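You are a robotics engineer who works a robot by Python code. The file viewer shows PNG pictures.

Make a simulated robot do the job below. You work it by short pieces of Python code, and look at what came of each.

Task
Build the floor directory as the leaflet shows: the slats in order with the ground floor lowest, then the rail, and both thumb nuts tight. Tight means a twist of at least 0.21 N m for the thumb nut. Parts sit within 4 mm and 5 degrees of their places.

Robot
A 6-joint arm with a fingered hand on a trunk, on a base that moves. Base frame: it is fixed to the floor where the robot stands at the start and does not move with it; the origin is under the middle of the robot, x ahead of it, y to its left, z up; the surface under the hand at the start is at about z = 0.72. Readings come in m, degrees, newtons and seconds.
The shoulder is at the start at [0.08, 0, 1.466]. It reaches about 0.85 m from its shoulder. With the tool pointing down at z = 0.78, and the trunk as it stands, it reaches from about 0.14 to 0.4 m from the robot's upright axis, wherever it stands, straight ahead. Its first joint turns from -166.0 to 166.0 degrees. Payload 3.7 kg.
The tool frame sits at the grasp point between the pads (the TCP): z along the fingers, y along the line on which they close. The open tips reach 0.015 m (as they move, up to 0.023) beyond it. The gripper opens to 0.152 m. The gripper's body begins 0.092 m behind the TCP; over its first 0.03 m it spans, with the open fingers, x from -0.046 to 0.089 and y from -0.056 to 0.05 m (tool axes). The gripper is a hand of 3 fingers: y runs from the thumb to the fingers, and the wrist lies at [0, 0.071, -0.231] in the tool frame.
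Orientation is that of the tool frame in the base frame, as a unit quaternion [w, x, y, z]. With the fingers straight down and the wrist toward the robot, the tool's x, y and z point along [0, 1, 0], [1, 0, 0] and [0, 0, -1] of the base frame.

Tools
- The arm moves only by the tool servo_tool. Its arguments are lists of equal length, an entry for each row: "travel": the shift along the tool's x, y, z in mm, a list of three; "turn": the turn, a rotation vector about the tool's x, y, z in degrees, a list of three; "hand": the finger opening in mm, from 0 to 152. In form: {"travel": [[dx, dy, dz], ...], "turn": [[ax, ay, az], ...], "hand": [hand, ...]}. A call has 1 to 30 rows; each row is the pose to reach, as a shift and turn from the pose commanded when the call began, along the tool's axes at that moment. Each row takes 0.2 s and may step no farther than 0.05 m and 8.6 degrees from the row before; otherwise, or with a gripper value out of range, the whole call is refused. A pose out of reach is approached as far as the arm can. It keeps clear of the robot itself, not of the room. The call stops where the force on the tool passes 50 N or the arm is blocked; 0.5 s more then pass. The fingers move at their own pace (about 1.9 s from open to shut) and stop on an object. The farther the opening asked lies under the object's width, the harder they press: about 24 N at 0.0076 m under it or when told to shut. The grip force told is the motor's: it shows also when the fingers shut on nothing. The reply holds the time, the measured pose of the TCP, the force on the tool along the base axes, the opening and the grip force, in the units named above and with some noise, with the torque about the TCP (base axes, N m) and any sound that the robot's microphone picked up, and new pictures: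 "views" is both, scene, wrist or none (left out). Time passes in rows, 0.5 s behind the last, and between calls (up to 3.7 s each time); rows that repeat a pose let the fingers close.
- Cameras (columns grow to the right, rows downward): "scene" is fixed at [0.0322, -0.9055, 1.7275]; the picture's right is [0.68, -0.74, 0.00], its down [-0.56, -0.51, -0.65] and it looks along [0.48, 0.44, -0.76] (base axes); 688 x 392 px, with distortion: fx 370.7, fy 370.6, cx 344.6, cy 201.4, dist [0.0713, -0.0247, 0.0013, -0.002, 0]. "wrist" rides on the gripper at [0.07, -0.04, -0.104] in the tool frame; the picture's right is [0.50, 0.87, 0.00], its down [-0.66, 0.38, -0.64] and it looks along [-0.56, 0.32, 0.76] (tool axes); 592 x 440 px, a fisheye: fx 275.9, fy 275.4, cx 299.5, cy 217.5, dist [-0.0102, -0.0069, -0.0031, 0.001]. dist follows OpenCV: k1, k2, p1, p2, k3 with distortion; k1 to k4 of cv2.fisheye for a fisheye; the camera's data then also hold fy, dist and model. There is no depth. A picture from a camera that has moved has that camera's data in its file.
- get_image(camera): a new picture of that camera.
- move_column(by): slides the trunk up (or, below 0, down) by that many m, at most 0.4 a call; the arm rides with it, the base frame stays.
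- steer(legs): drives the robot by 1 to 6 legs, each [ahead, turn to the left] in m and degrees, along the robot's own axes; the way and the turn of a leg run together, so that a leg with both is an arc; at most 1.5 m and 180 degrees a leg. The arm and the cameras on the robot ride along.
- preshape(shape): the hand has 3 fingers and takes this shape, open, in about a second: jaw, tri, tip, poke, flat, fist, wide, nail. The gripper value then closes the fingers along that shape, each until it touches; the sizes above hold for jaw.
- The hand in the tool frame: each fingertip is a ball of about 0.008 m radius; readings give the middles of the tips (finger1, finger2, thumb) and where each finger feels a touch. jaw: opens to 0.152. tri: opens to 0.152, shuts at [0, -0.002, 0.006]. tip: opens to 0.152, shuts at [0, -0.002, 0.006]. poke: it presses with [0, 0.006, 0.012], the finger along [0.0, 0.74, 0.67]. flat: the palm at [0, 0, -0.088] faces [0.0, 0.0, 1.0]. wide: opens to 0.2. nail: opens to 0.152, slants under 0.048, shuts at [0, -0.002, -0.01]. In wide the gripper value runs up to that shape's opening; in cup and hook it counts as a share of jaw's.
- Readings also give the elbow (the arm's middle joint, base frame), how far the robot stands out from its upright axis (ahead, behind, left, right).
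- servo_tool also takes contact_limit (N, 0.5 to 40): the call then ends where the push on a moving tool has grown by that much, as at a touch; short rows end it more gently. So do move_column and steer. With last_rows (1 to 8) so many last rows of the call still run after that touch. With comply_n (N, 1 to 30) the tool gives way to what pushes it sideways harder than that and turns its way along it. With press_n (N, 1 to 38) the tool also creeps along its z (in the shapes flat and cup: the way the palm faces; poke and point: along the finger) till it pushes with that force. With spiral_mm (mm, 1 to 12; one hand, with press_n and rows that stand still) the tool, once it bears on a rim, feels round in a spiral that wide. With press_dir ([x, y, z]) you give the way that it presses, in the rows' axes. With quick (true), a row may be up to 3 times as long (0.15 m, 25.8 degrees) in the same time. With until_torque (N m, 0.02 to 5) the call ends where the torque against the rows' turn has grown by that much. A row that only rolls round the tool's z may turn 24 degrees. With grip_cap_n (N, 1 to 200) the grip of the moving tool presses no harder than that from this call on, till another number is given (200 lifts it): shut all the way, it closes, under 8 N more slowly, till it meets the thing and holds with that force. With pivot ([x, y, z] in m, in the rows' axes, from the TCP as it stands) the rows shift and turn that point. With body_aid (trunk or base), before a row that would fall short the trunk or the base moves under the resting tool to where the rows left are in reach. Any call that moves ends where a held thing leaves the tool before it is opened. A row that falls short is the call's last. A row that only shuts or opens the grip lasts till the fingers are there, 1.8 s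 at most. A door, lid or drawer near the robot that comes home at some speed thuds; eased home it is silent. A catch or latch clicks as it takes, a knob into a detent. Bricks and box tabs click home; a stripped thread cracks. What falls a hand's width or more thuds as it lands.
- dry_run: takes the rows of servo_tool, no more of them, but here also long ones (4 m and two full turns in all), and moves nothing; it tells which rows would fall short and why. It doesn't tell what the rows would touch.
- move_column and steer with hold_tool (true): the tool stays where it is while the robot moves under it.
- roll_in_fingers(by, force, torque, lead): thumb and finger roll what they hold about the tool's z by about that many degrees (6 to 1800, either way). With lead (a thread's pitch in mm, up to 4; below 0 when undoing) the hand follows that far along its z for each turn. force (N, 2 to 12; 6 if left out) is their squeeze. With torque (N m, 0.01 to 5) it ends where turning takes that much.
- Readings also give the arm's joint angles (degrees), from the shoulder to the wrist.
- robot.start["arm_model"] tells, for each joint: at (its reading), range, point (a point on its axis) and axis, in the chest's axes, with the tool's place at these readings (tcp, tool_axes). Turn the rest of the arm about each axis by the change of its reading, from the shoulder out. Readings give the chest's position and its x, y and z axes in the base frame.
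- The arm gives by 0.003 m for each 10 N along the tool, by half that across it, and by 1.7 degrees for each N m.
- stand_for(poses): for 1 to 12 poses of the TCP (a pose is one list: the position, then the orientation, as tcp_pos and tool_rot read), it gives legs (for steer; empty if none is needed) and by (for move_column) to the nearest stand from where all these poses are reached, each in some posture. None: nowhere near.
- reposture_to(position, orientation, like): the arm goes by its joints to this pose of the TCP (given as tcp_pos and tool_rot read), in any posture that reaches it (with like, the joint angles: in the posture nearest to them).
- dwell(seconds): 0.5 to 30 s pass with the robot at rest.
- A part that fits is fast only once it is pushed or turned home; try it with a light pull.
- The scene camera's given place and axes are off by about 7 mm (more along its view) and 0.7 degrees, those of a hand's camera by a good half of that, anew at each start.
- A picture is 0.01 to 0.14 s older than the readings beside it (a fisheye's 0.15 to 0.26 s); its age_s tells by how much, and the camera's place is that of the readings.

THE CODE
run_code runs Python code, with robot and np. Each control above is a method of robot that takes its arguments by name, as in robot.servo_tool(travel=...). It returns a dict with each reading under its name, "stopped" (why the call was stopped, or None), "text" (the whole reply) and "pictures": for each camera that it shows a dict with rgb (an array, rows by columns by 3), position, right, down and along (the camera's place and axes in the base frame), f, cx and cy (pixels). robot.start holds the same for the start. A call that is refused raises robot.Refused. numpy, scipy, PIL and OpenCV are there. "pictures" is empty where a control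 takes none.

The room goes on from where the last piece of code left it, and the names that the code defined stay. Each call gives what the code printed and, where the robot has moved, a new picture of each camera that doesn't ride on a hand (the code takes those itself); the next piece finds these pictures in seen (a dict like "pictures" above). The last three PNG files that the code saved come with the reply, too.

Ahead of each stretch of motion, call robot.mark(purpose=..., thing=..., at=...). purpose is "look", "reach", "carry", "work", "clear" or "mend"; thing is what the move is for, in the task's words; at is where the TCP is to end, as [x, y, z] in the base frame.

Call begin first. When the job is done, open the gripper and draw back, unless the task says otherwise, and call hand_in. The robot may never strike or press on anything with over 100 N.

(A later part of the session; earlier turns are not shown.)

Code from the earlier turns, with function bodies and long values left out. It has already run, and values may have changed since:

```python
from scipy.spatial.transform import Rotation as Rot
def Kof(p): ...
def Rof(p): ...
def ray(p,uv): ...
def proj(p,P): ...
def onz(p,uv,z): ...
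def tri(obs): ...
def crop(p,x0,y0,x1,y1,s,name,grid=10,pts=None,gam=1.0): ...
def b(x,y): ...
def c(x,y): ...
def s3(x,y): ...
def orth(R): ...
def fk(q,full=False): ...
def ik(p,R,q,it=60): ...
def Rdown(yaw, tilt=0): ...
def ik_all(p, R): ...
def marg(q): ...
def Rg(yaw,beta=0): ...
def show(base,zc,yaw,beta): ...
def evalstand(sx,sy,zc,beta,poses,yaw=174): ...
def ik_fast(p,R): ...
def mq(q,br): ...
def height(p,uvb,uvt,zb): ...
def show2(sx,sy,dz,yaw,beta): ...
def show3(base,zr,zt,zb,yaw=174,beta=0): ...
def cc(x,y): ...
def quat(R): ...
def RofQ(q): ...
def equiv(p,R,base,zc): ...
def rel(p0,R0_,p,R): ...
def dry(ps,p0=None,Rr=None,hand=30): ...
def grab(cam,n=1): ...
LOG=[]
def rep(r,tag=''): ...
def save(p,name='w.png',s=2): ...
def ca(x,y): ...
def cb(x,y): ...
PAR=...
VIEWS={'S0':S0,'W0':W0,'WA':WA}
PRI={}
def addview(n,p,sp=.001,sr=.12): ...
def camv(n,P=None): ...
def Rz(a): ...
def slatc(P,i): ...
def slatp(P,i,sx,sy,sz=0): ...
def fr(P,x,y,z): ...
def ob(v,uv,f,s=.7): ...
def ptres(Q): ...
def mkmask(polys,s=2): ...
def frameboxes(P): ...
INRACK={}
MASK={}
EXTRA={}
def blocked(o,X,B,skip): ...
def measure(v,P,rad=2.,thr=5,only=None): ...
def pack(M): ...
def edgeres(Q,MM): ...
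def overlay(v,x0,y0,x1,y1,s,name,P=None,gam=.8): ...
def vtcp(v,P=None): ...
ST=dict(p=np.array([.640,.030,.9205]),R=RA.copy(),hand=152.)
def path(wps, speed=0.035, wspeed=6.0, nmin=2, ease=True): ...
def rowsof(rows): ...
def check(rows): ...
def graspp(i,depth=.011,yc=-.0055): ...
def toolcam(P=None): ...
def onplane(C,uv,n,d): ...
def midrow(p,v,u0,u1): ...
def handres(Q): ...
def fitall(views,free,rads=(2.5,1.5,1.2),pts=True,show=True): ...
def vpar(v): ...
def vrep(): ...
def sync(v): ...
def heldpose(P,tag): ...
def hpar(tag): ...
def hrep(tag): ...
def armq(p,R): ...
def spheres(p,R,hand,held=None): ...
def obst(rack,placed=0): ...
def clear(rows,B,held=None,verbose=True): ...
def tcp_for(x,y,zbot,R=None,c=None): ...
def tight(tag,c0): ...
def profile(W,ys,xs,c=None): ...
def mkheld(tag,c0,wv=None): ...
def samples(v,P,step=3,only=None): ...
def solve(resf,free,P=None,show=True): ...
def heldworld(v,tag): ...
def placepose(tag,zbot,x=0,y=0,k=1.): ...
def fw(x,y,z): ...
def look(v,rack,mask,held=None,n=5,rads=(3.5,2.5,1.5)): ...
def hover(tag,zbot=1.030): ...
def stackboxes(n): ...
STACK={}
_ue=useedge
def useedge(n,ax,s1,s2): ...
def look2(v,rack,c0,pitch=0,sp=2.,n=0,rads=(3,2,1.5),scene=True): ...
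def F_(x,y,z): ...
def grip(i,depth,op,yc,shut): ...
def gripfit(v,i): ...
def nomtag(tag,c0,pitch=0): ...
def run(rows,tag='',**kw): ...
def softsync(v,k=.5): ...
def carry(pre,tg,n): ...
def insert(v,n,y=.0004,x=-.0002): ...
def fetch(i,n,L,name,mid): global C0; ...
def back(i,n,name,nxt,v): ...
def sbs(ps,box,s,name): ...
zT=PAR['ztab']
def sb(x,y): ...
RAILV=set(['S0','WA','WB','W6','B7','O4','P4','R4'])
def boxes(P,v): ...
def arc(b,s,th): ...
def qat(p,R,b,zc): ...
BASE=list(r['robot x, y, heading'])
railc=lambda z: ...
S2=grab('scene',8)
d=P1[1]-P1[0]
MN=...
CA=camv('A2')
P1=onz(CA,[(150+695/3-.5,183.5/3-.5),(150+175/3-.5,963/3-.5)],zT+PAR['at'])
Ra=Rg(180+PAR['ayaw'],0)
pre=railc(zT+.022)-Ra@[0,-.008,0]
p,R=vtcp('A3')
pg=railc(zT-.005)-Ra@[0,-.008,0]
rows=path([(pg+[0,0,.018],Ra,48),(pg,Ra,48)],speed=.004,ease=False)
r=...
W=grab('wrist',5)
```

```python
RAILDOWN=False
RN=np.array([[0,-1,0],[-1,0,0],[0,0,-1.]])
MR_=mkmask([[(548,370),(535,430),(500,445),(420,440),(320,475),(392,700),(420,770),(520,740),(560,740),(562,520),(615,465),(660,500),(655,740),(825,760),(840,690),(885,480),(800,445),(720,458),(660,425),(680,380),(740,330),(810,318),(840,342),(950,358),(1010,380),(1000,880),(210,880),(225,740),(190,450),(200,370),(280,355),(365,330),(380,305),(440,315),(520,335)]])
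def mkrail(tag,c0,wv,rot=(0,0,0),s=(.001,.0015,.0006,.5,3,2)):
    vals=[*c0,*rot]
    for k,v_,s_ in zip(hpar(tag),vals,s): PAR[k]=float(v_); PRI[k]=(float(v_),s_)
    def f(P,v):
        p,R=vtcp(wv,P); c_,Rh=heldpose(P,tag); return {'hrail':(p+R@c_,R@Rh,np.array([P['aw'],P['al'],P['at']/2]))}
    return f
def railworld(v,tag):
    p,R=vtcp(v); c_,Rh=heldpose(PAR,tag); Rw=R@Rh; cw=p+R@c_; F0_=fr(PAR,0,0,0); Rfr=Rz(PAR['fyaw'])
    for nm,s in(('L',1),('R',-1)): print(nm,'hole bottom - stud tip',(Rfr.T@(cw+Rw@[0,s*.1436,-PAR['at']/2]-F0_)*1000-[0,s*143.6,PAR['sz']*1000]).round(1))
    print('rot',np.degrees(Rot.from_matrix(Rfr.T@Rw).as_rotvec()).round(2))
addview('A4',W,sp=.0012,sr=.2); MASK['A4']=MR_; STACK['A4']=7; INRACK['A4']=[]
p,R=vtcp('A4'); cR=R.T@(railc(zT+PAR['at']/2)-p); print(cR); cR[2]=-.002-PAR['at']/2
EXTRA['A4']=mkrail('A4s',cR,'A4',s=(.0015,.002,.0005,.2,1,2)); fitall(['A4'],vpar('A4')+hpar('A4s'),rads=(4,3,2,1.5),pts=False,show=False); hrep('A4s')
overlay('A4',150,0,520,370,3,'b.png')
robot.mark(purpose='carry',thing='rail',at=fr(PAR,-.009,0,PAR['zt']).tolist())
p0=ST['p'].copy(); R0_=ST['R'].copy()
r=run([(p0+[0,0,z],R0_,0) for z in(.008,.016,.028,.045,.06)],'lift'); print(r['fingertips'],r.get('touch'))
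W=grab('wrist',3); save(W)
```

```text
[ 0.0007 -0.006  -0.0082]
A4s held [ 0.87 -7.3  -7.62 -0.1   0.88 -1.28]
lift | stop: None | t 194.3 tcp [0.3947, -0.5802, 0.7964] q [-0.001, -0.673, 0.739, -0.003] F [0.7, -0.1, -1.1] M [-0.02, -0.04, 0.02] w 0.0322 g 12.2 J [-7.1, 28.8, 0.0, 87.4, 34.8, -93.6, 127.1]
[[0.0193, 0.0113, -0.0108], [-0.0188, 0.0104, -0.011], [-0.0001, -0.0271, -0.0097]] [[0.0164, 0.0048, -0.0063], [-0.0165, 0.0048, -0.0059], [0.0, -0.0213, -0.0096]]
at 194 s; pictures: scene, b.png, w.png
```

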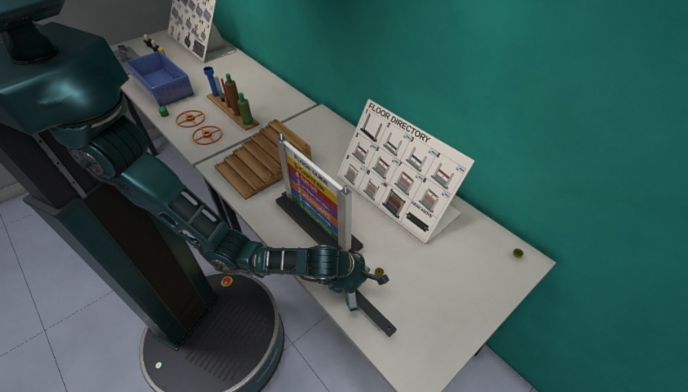

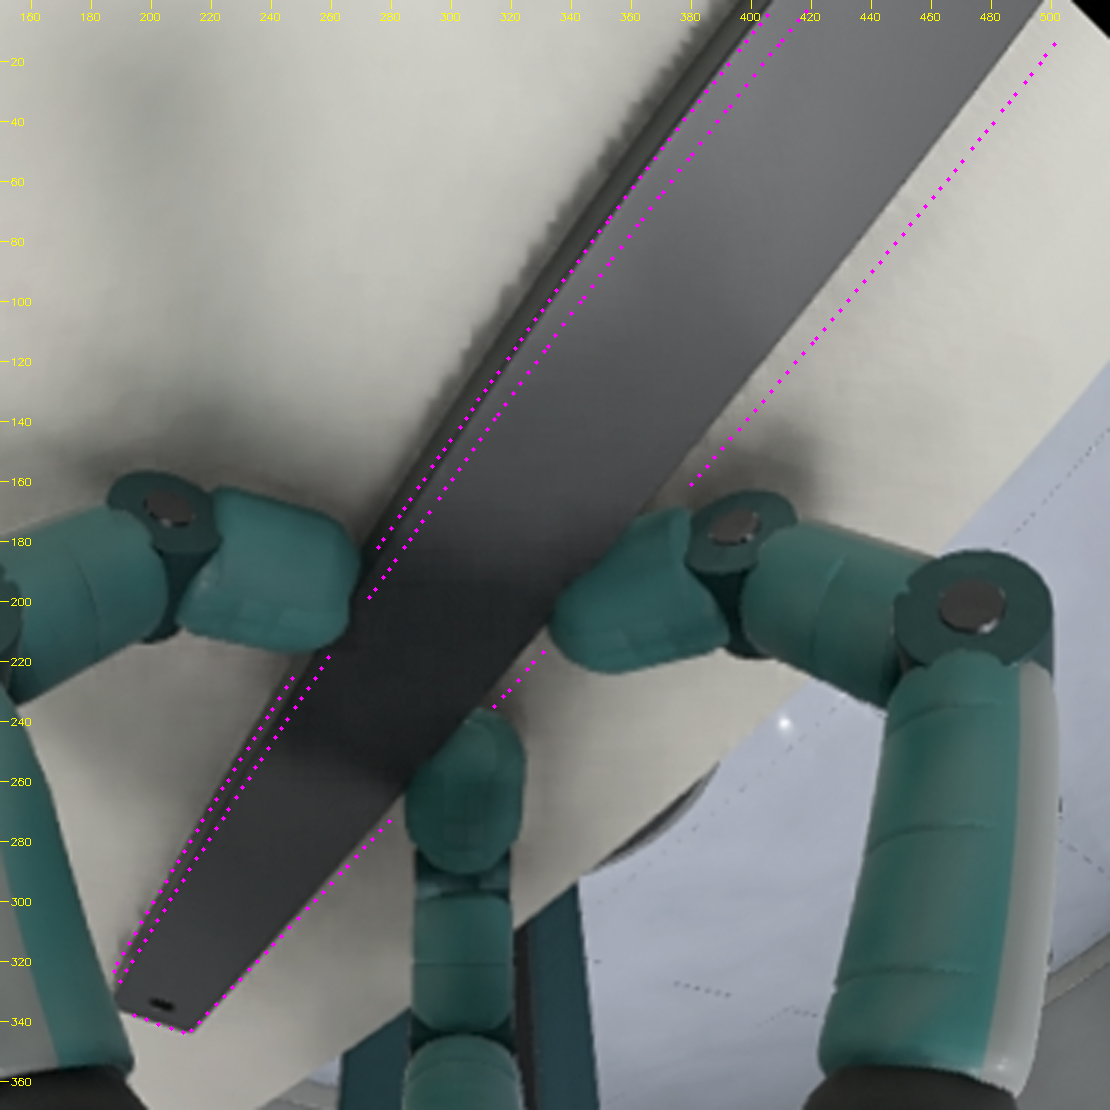

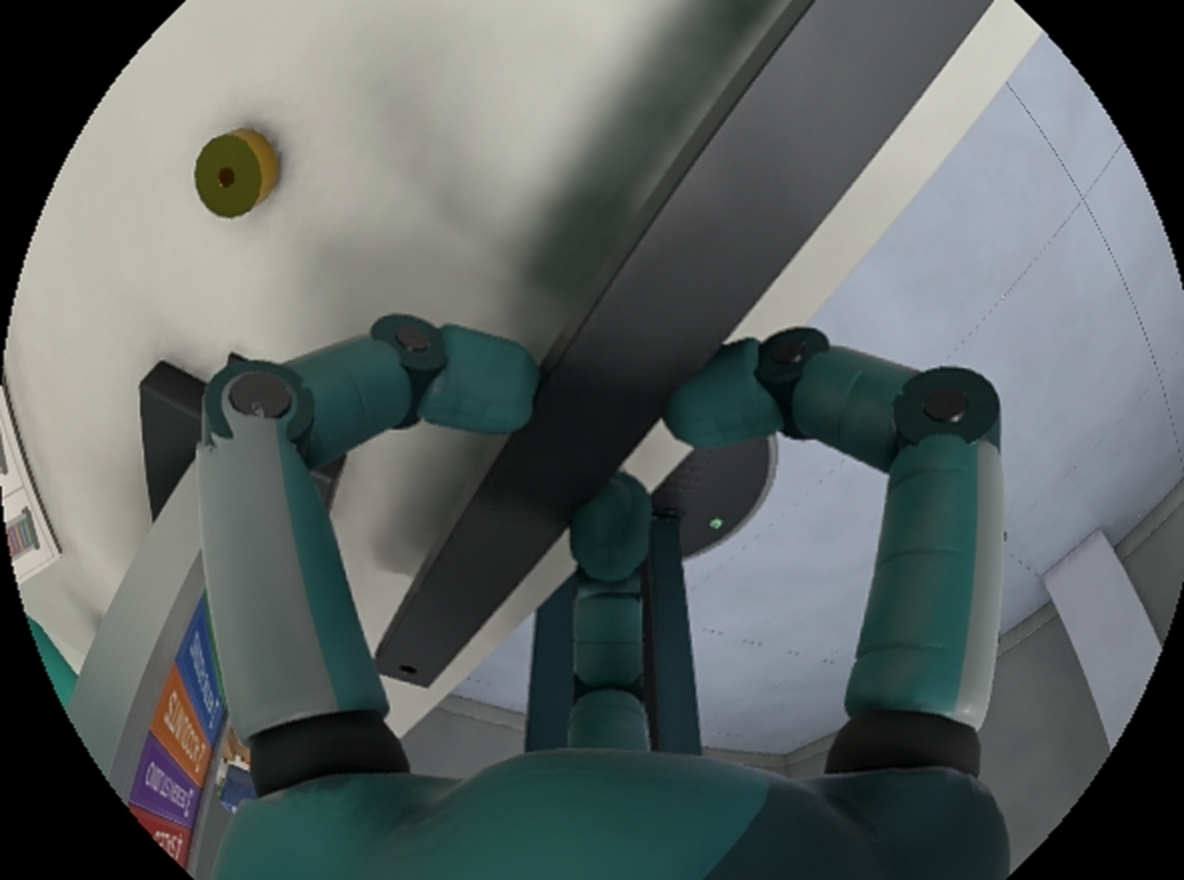

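```python
cR=np.array([.0007,-.0088,-.0080]); EXTRA['A4']=mkrail('A4s',cR,'A4',s=(.0015,.002,.0005,.2,1,2))
for k in vpar('A4'): PAR[k]=0.
fitall(['A4'],vpar('A4')+hpar('A4s'),rads=(4,3,2,1.5),pts=False,show=False); hrep('A4s'); overlay('A4',150,0,520,370,3,'b.png')
r=rep(robot.move_column(by=.21),'col'); ZC=r['chest position'][2]; print(ZC); ST['p']=ST['p']+[0,0,.21]; print(ST['p'])
def railpose(tag,dz,x=0,y=0,yaw=0,pitch=0):
    # dz: height of the rail's underside over the stud tips, at its middle
    c_,Rh=heldpose(PAR,tag); R=Rz(PAR['fyaw']+yaw)@Rot.from_euler('x',pitch,degrees=True).as_matrix()@Rh.T
    return fr(PAR,x,y,PAR['sz']+dz+PAR['at']/2)-R@c_,R
pT,RT=railpose('A4s',.012); print(pT)
wps=[(pT+fw(-.085,-.17,.022),RT,0),(pT+fw(-.025,-.035,.02),RT,0),(pT+[0,0,.014],RT,0)]
rows=path(wps,speed=.03)+[(pT+[0,0,z],RT,0) for z in(.009,.004,.001,0)]
for p,R,h in rows: print(p.round(3),qat(p,R,BASE,ZC))
check(rows)
```

```text
A4s held [ 1.04 -9.18 -6.99  0.15 -0.73 -0.33]
col | stop: None | t 197.5 tcp [0.3947, -0.5802, 1.0052] q [0.0, -0.673, 0.739, -0.002] F [1.0, 0.1, -1.4] M [0.01, -0.04, -0.02] w 0.0327 g 12.1 J [-7.0, 28.8, 0.0, 87.1, 34.8, -93.6, 127.0]
1.4349
[ 0.3953 -0.5818  1.007 ]
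[ 0.5268 -0.3181  1.0448]
[ 0.396 -0.573  1.014] [ -8.  28.  90.  34. -95. 129.]
[ 0.401 -0.55   1.033] [-10.  27.  97.  34. -99. 134.]
[ 0.408 -0.525  1.051] [ -13.   26.  104.   33. -102.  139.]
[ 0.416 -0.5    1.063] [ -16.   24.  110.   32. -105.  143.]
[ 0.425 -0.474  1.067] [ -19.   22.  114.   30. -106.  147.]
[ 0.436 -0.448  1.067] [ -23.   21.  117.   28. -106.  150.]
[ 0.45  -0.421  1.067] [ -28.   19.  120.   26. -106.  153.]
[ 0.467 -0.395  1.066] [ -33.   18.  121.   23. -105.  157.]
[ 0.484 -0.37   1.065] [ -38.   18.  122.   19. -104.  160.]
[ 0.502 -0.345  1.065] [ -43.   18.  122.   16. -102.  163.]
[ 0.52  -0.325  1.061] [ -48.   18.  120.   13. -100.  166.]
[ 0.527 -0.318  1.059] [-49.  18. 119.  12. -99. 167.]
[ 0.527 -0.318  1.054] [-49.  18. 118.  12. -98. 166.]
[ 0.527 -0.318  1.049] [-49.  17. 118.  12. -97. 166.]
[ 0.527 -0.318  1.046] [-49.  17. 118.  12. -97. 166.]
[ 0.527 -0.318  1.045] [-49.  17. 118.  12. -97. 166.]
dry: 16 every row is in reach
at 197 s; pictures: scene, b.png
```

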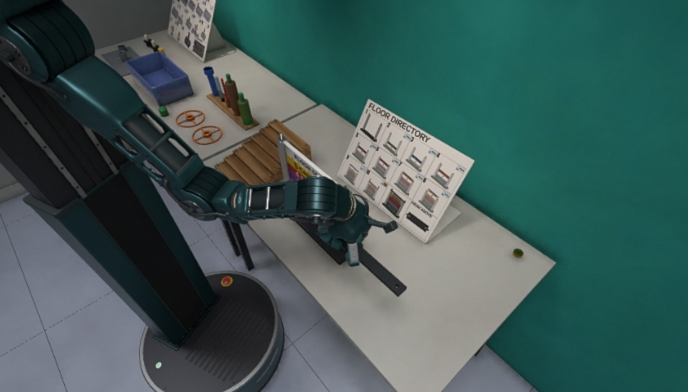

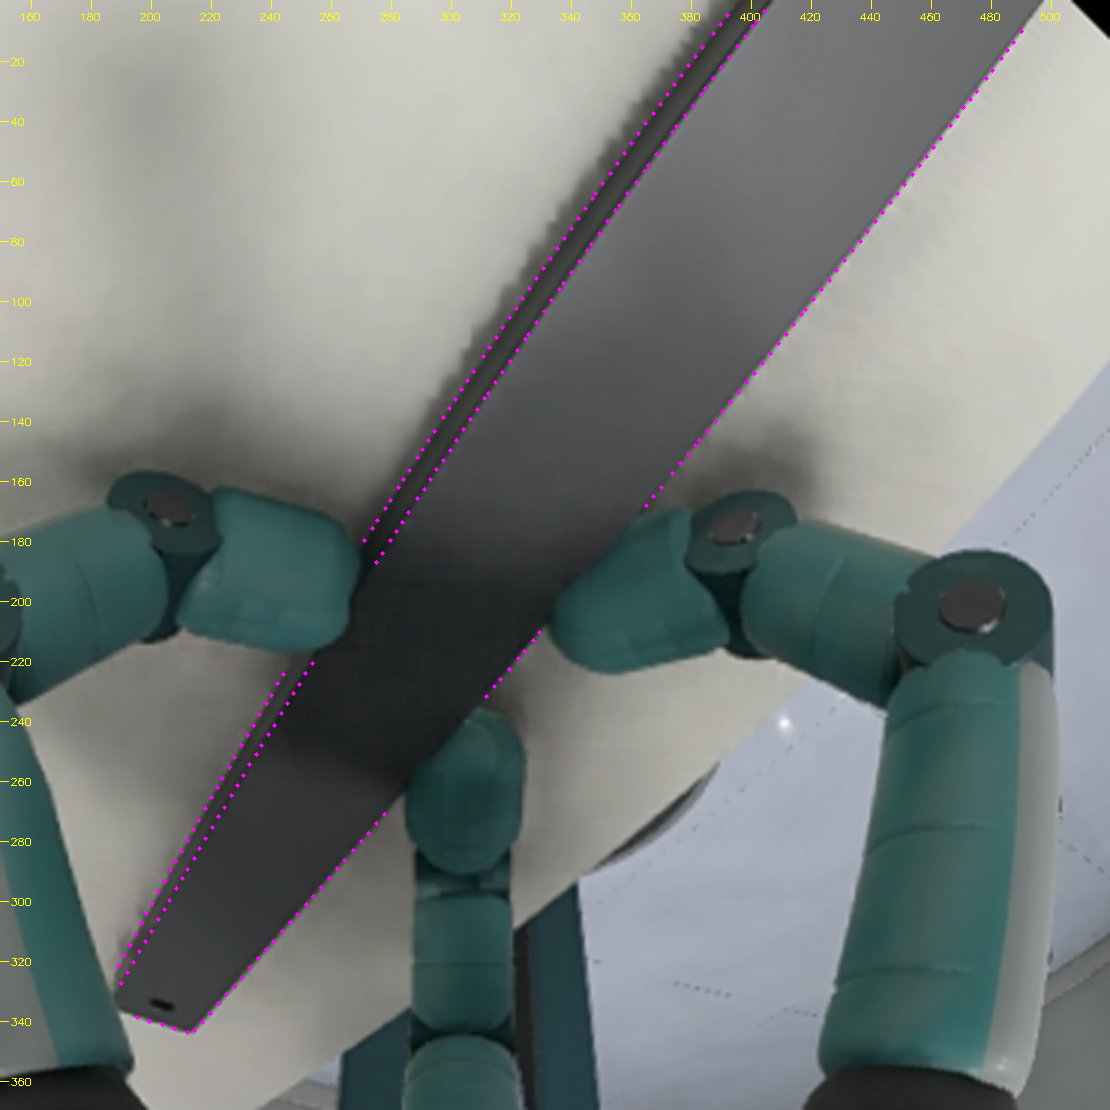

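```python
r=run(rows,'carry'); print(r['fingertips'],r.get('touch')); r=rep(robot.dwell(seconds=.5)); F0=np.array(r['mean force']); print(F0)
def useedge(n,ax,s1,s2):
    if n[:3]=='stk': return n=='stk0' and False
    return _ue(n,ax,s1,s2)
MS2=np.zeros((392,688),np.uint8); MS2[165:300,326:400]=1
def lookrail(v,prev,s=(.0007,.0015,.0006,.4,3,2),rads=(2.5,2,1.5)):
    W=grab('wrist',6); addview(v,W,sp=.0012,sr=.2); INRACK[v]=[]; MASK[v]=MR_; STACK[v]=7; tag=v+'s'
    pv=[PAR[k] for k in hpar(prev)]; EXTRA[v]=mkrail(tag,pv[:3],v,pv[3:],s)
    sv='S'+v; addview(sv,grab('scene',10)); INRACK[sv]=[]; MASK[sv]=MS2; EXTRA[sv]=EXTRA[v]; STACK[sv]=7
    M=fitall([v,sv],vpar(v)+hpar(tag),rads=rads,pts=False,show=False)
    print(v,'dpose',[round(PAR[v+'_%d'%i]*(1000 if i<3 else 1),2) for i in range(6)],'rms',round(np.sqrt(np.mean(edgeres(PAR,M)**2))*.4,2),'vtcp-cmd',((vtcp(v)[0]-ST['p'])*1000).round(1),np.degrees(Rot.from_matrix(ST['R'].T@vtcp(v)[1]).as_rotvec()).round(2))
    hrep(tag); railworld(v,tag)
lookrail('A5','A4s'); overlay('A5',130,0,520,380,3,'a.png'); overlay('SA5',315,155,365,205,20,'b.png'); crop(VIEWS['SA5'],260,110,370,210,9,'c.png')
```

```text
carry | stop: None | t 201.2 tcp [0.526, -0.3166, 1.0441] q [-0.004, -0.67, 0.742, 0.004] F [-0.5, -1.0, -0.3] M [0.01, 0.03, 0.0] w 0.032 g 11.8 J [-48.6, 16.1, 0.0, 118.5, 12.8, -96.7, 165.7]
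[[0.0191, 0.011, -0.0109], [-0.018, 0.0112, -0.0106], [-0.0001, -0.0271, -0.0097]] [[0.0168, 0.0036, -0.0069], [-0.0171, 0.004, -0.0057], [-0.0003, -0.0219, -0.0091]]
 | stop: None | t 201.7 tcp [0.5259, -0.3165, 1.0441] q [-0.004, -0.67, 0.742, 0.004] F [0.6, -0.3, -0.9] M [0.02, 0.01, -0.01] w 0.0319 g 12.5 J [-48.6, 16.0, 0.0, 118.5, 12.7, -96.7, 165.7]
[-0.15  0.11 -1.16]
A5 dpose [0.91, -0.29, 2.47, -0.09, -0.18, 0.09] rms 0.23 vtcp-cmd [-0.9  2.1 -2.1] [ 0.21 -0.3   0.02]
A5s held [  1.64 -10.11  -8.08  -0.71  -5.32  -0.22]
L hole bottom - stud tip [0.2 1.3 9.7]
R hole bottom - stud tip [ 0.5  1.3 12.5]
rot [-0.55 -4.8   0.08]
at 202 s; pictures: scene, a.png, b.png, c.png
```

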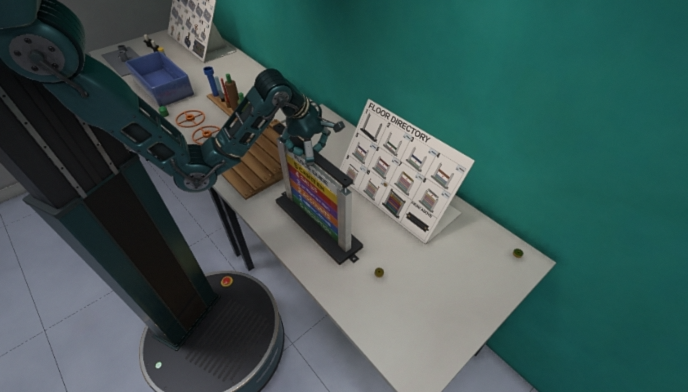

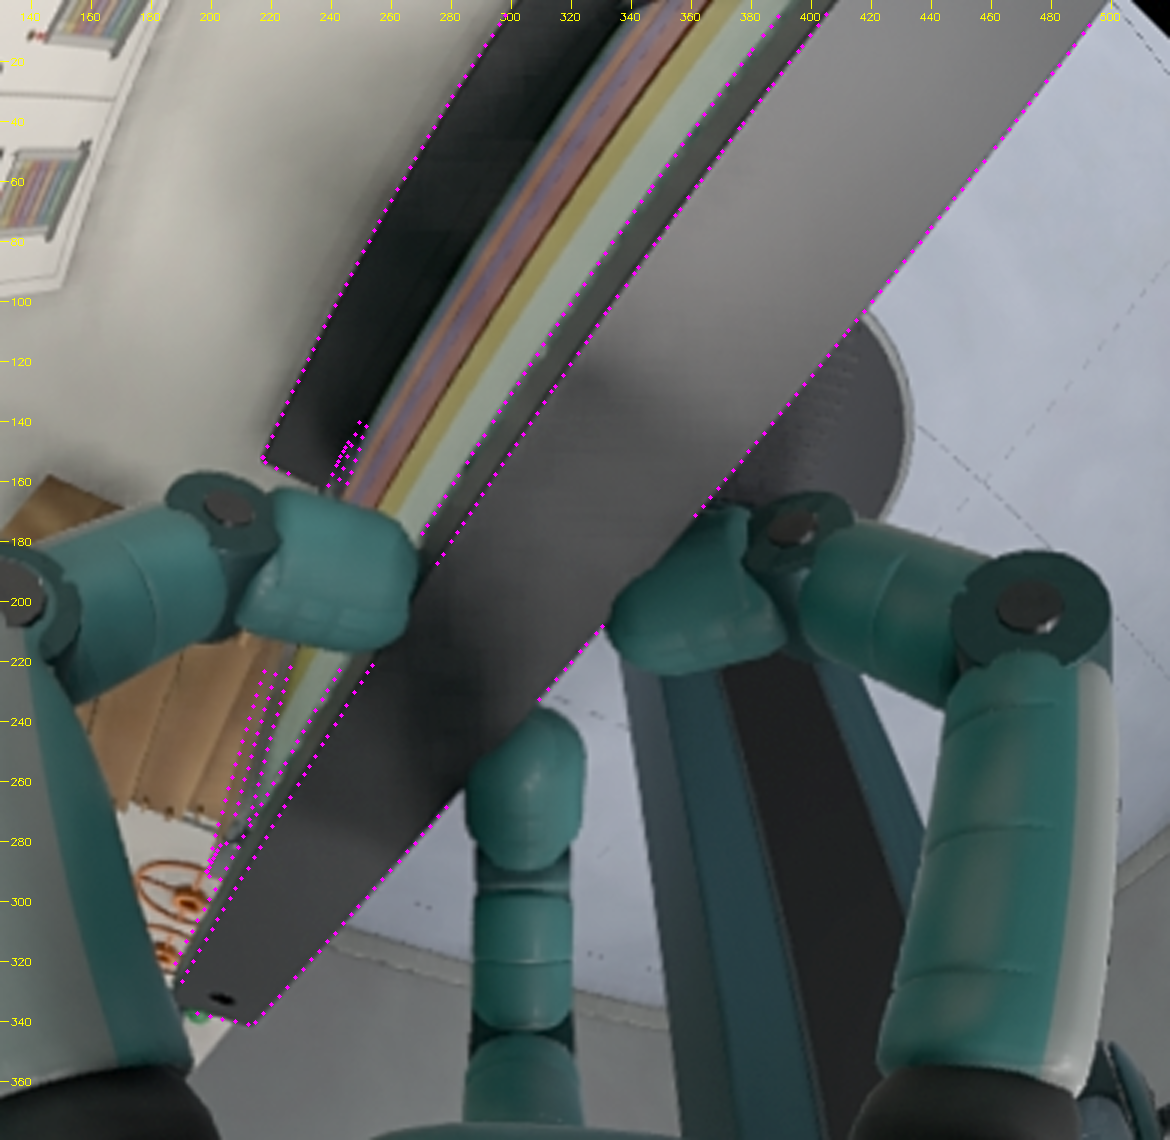

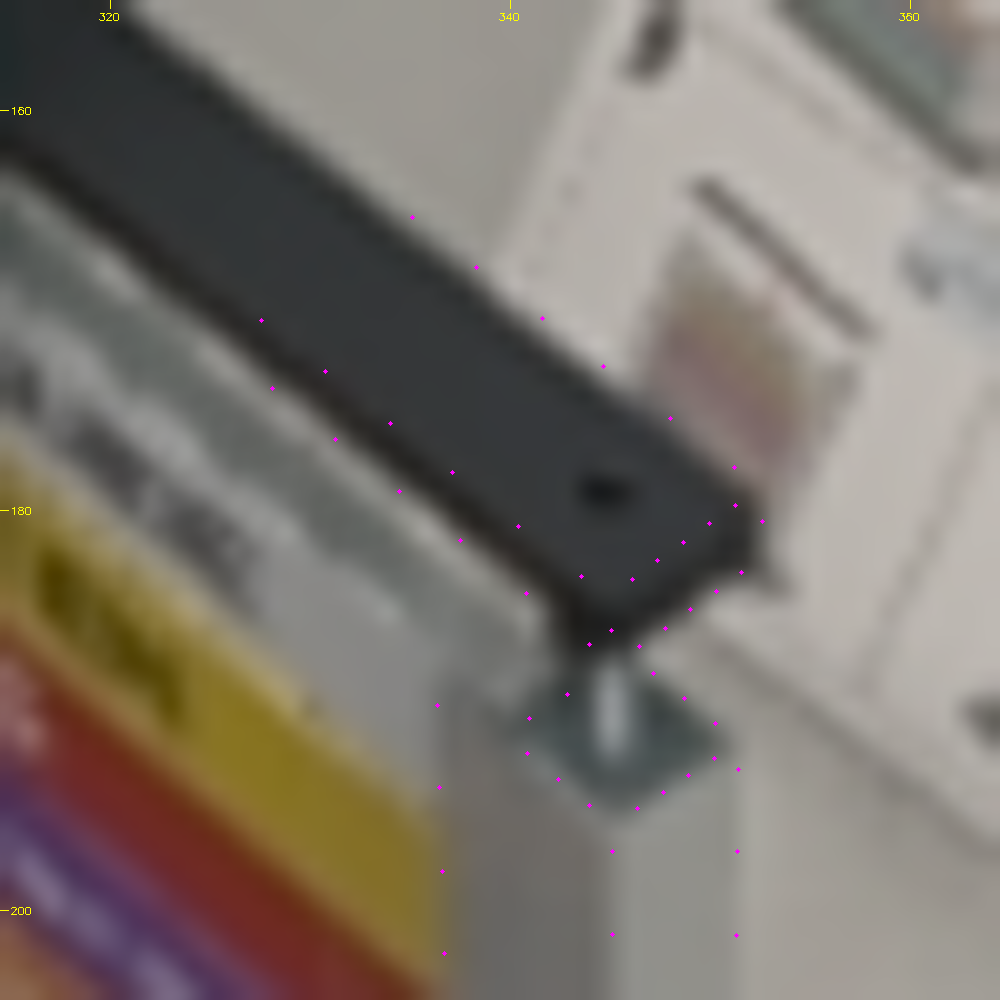

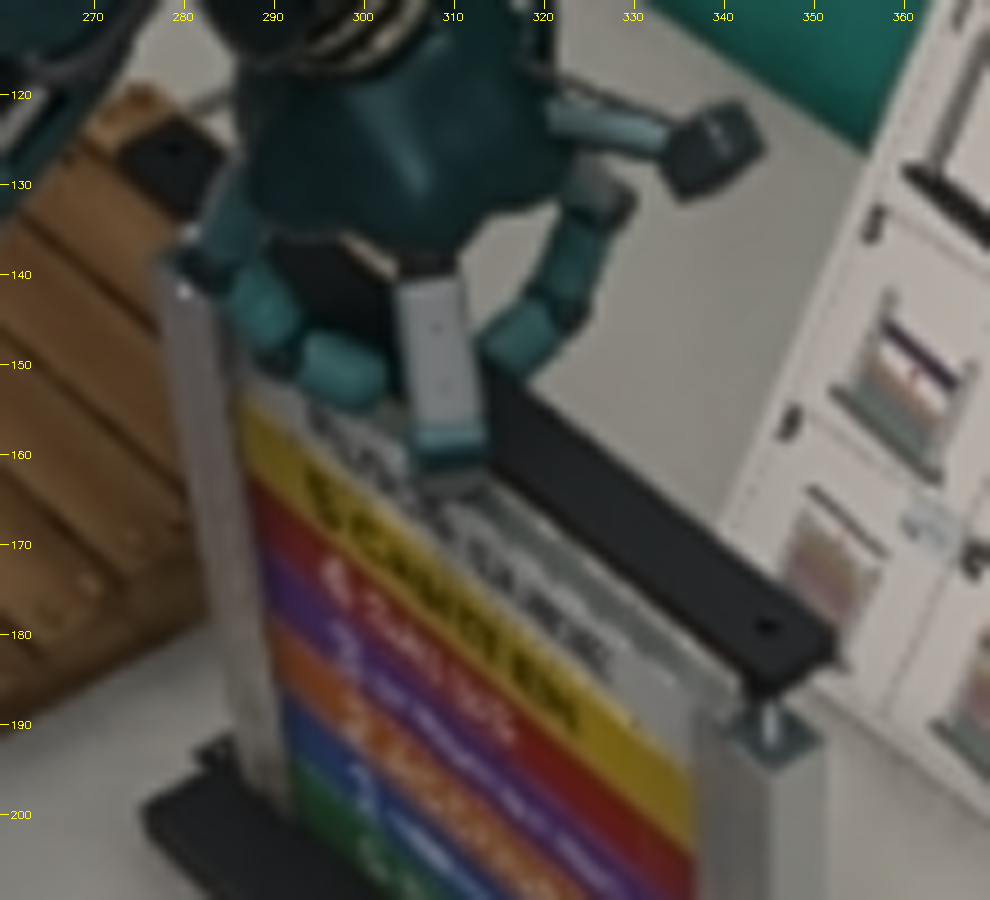

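```python
sync('A5'); pT,RT=railpose('A5s',.0035)
rows=path([(pT+[0,0,.004],RT,0),(pT,RT,0)],speed=.003,wspeed=1.5,ease=False); check(rows)
r=run(rows,'level',contact_limit=3); r=rep(robot.dwell(seconds=.5)); print(r['mean force'])
lookrail('A6','A5s'); overlay('A6',130,0,520,380,3,'a.png')
def holes(v,tag,sv):
    p,R=vtcp(v); c_,Rh=heldpose(PAR,tag); X=[p+R@(c_+Rh@[0,s*.1436,PAR['at']/2]) for s in(1,-1)]
    return proj(camv(v),X),proj(camv(sv),X)
hw,hs=holes('A6','A6s','SA6'); print(hw,hs)
sbs([VIEWS['SA6']],(330,170,360,200),28,'b.png'); crop(VIEWS['A6'],175,260,245,350,12,'c.png',pts=np.vstack([hw,proj(camv('A6'),[fr(PAR,sx*PAR['pw'],y,PAR['zt']) for sx in(1,) for y in(PAR['pmid'],PAR['pout'])])]),gam=.7)
```

```text
dry: 5 every row is in reach
level | stop: None | t 203.2 tcp [0.5251, -0.3167, 1.0389] q [-0.027, -0.667, 0.744, 0.037] F [0.6, 0.0, -1.2] M [-0.02, 0.0, 0.0] w 0.0325 g 12.3 J [-49.3, 18.4, 0.0, 114.4, 11.2, -99.4, 166.3]
 | stop: None | t 203.7 tcp [0.5252, -0.3167, 1.0385] q [-0.027, -0.667, 0.744, 0.037] F [1.0, 0.1, -1.2] M [0.02, 0.03, -0.04] w 0.0322 g 11.9 J [-49.2, 18.3, 0.0, 114.4, 11.3, -99.3, 166.2]
[0.35, 0.18, -0.64]
A6 dpose [-0.21, 1.36, 1.46, -0.15, -0.01, 0.06] rms 0.17 vtcp-cmd [0.4 0.4 2. ] [0.04 0.31 0.12]
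A6s held [ 1.41 -9.29 -6.57 -0.14 -2.3  -0.5 ]
L hole bottom - stud tip [0.1 0.7 4.6]
R hole bottom - stud tip [-1.9  0.7  3.5]
rot [ 0.24  2.99 -0.38]
[[203.3688 332.982 ]
 [495.1529 -48.1445]] [[279.4572 127.6465]
 [344.8033 181.3089]]
at 204 s; pictures: scene, a.png, b.png, c.png
```

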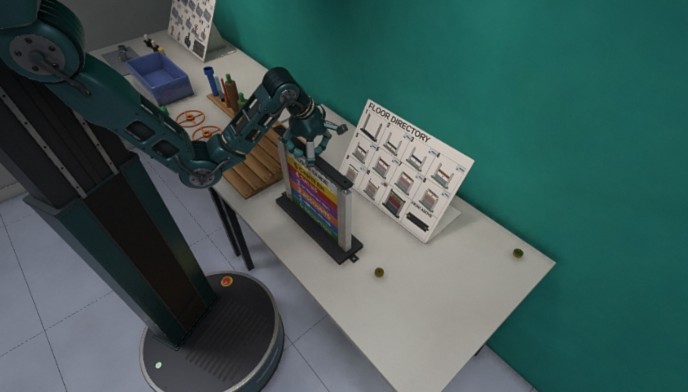

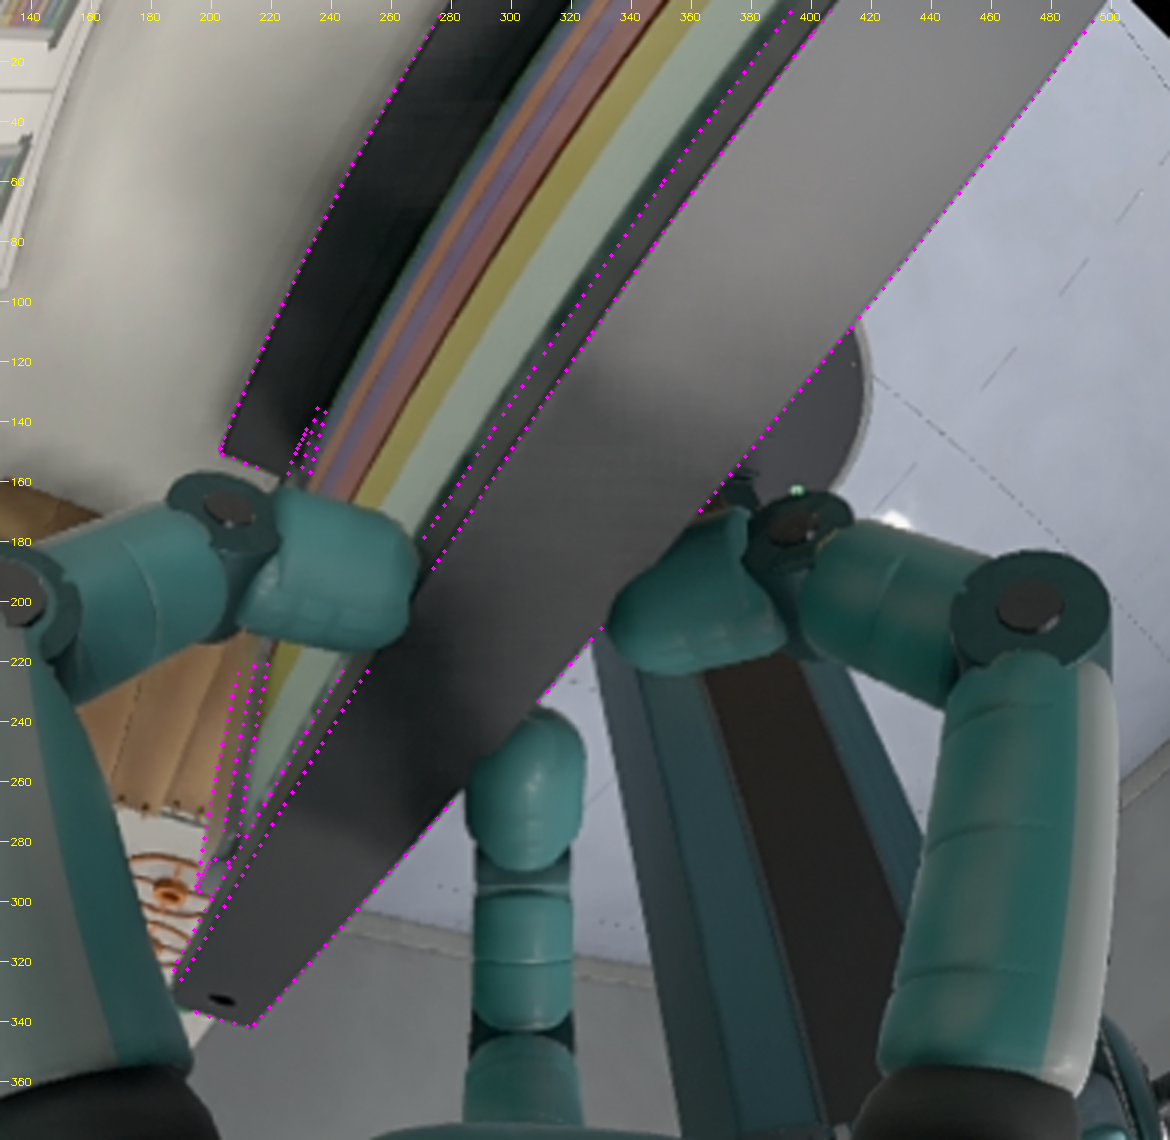

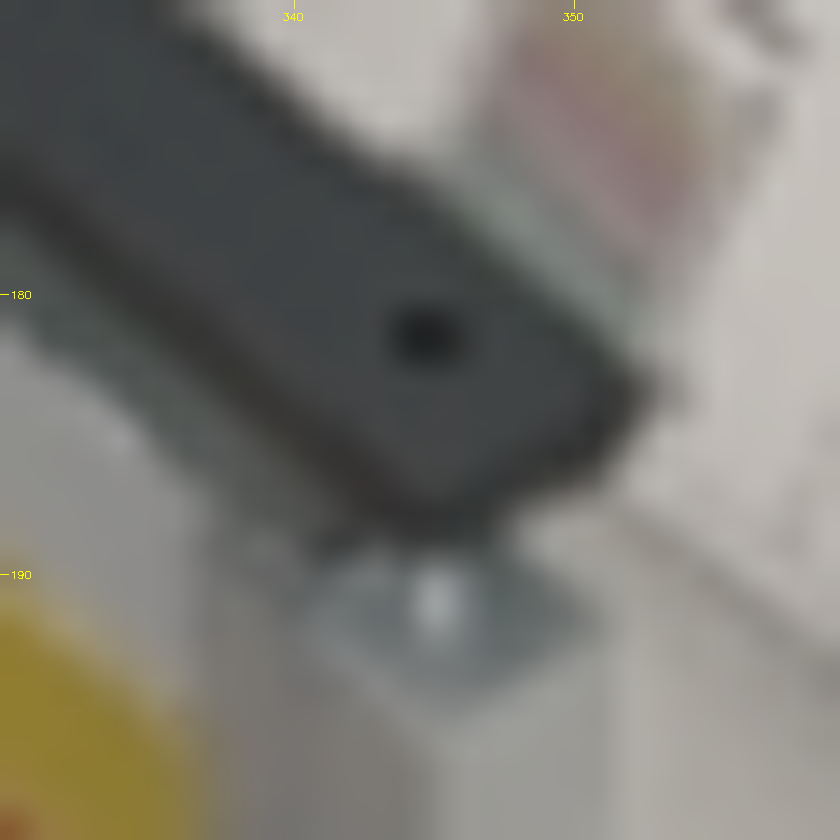

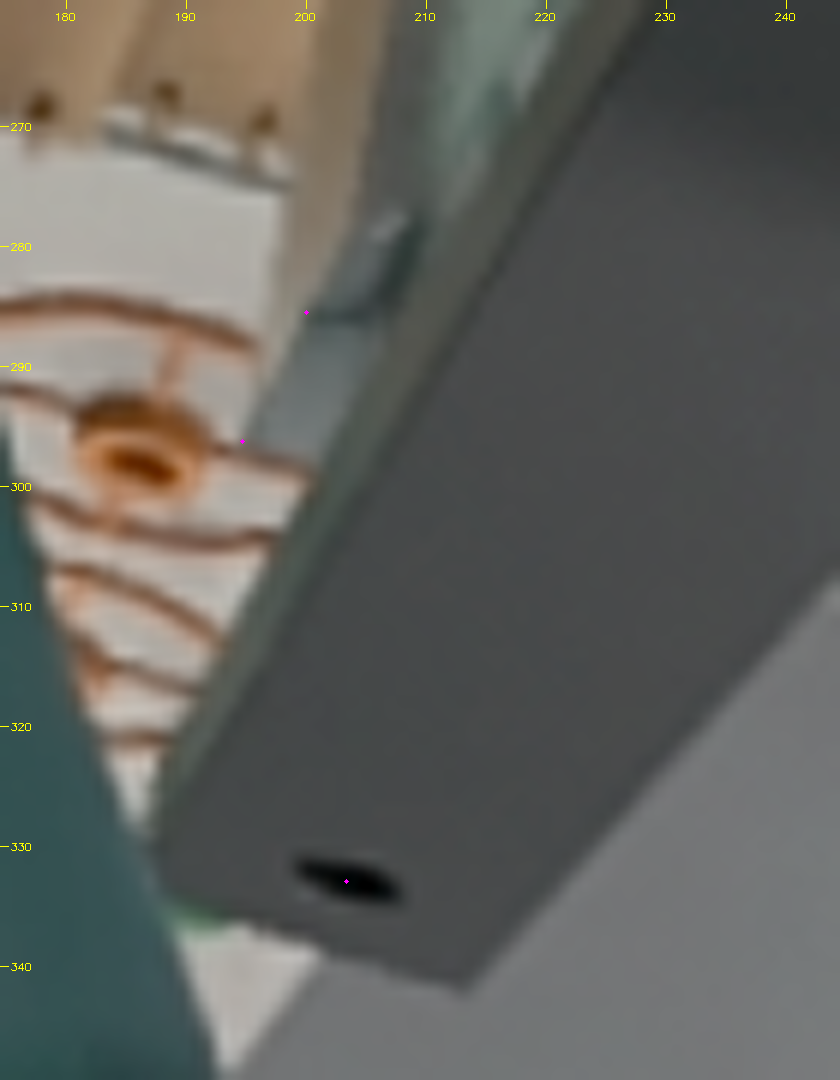

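```python
sync('A6'); PAR['A6s_h4']=-1.9
pT,RT=railpose('A6s',.002,y=.0001)
rows=path([(pT,RT,0)],speed=.002,wspeed=1.2,ease=False)+[(pT-[0,0,z],RT,0) for z in np.arange(.002,.0121,.002)]; check(rows)
r=run(rows,'onto',contact_limit=2.5); r=rep(robot.dwell(seconds=.5)); print(r['mean force'],r['moment'])
lookrail('A7','A6s',s=(.0007,.0015,.0006,1.,1.,2)); overlay('A7',130,0,520,380,3,'a.png'); hw,hs=holes('A7','A7s','SA7')
sbs([VIEWS['SA7']],(330,170,360,200),28,'b.png'); crop(VIEWS['A7'],175,260,245,350,12,'c.png',pts=hw,gam=.7)
```

```text
dry: 9 every row is in reach
onto | stop: stopped in row 6: the force on the tool changed by as much as was asked; the commanded pose now lies on the row's line, as far along as the tool got | t 205.4 tcp [0.5262, -0.3179, 1.0334] q [-0.013, -0.67, 0.742, 0.018] F [-0.6, 0.5, -1.1] M [-0.01, 0.05, -0.01] w 0.0321 g 12.2 J [-48.5, 16.4, 0.0, 115.7, 12.4, -96.2, 165.3]
 | stop: None | t 205.9 tcp [0.5263, -0.318, 1.033] q [-0.013, -0.67, 0.742, 0.018] F [0.0, 1.9, -1.6] M [0.0, 0.04, 0.02] w 0.0323 g 12.8 J [-48.4, 16.4, 0.0, 115.5, 12.5, -96.1, 165.2]
[-0.25, 1.65, -0.83] [0.0, 0.04, 0.02]
A7 dpose [-0.88, 0.54, 0.4, -0.15, 0.08, 0.15] rms 0.17 vtcp-cmd [ 0.7 -0.3  0.4] [-0.08  0.06  0.05]
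A7s held [ 1.13 -9.07 -6.56  0.02 -2.94 -0.61]
L hole bottom - stud tip [ 0.6 -0.2  0.8]
R hole bottom - stud tip [-0.1 -0.2 -0.3]
rot [ 0.22 -0.33 -0.14]
at 206 s; pictures: scene, a.png, b.png, c.png
```

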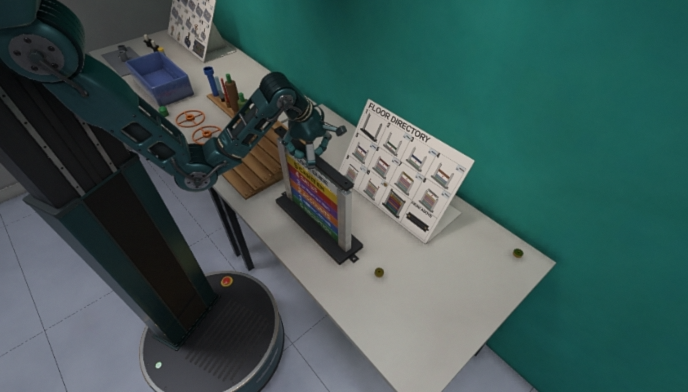

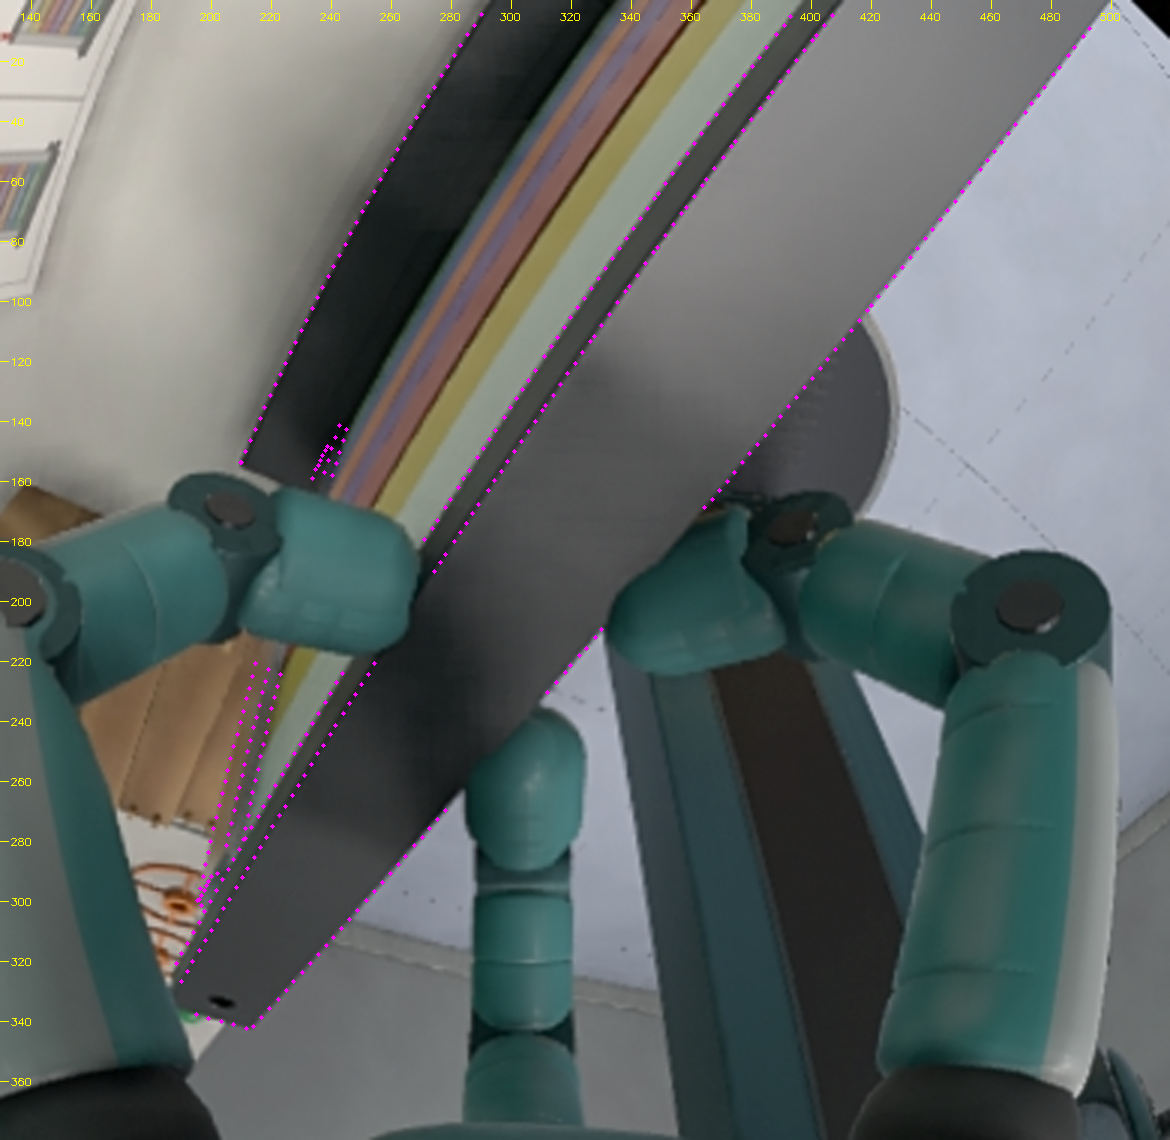

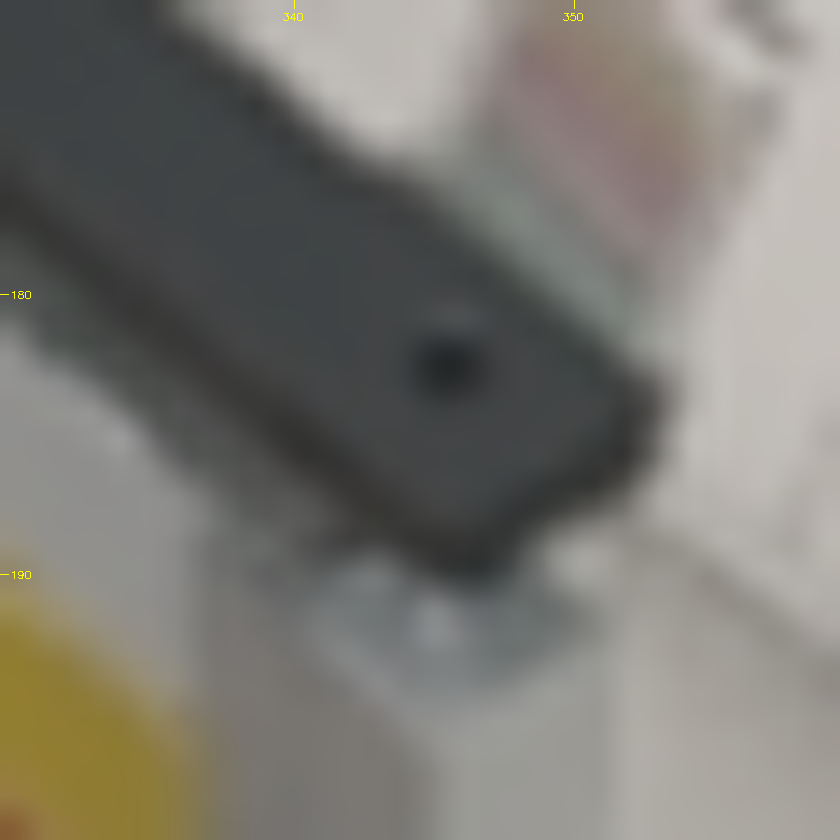

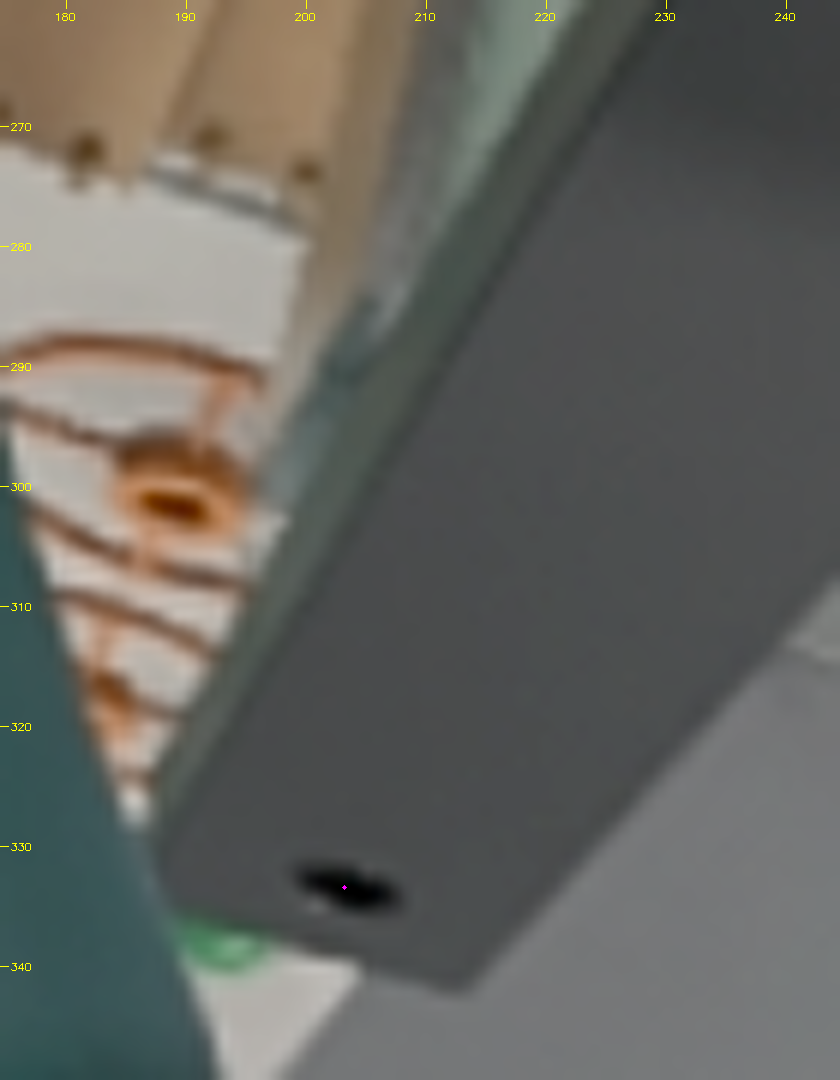

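```python
p0=ST['p']+fw(-.0002,.0008,0); R0_=ST['R'].copy()
r=run([(p0-[0,0,z],R0_,0) for z in(.0005,.002,.004,.006,.008)],'onto2',contact_limit=4); r=rep(robot.dwell(seconds=.5)); print(r['mean force'],r['moment'])
lookrail('A8','A7s',s=(.0007,.0015,.0006,1.,1.,2)); hw,hs=holes('A8','A8s','SA8')
sbs([VIEWS['SA8']],(330,170,360,200),28,'b.png'); crop(VIEWS['A8'],175,260,245,350,12,'c.png',pts=hw,gam=.7)
```

```text
onto2 | stop: None | t 207.4 tcp [0.5253, -0.3167, 1.0245] q [-0.013, -0.67, 0.742, 0.018] F [0.4, 0.3, -0.8] M [-0.03, 0.03, -0.02] w 0.0322 g 12.2 J [-48.7, 15.5, 0.0, 114.8, 12.3, -94.5, 165.0]
 | stop: None | t 207.9 tcp [0.5254, -0.3167, 1.0246] q [-0.013, -0.67, 0.742, 0.018] F [0.1, -0.2, -1.8] M [0.0, 0.01, -0.04] w 0.0322 g 12.1 J [-48.7, 15.6, 0.0, 114.8, 12.3, -94.6, 165.0]
[0.15, -0.46, -0.9] [0.0, 0.01, -0.04]
A8 dpose [-0.62, 0.17, 1.22, -0.09, -0.05, 0.07] rms 0.16 vtcp-cmd [ 0.5 -0.4 -0.2] [-0.04 -0.04  0.1 ]
A8s held [ 1.07 -9.13 -6.51  0.09 -3.03 -0.69]
L hole bottom - stud tip [ 0.6  0.6 -7.5]
R hole bottom - stud tip [-0.8  0.6 -9.4]
rot [ 0.38 -0.46 -0.28]
at 208 s; pictures: scene, b.png, c.png
```

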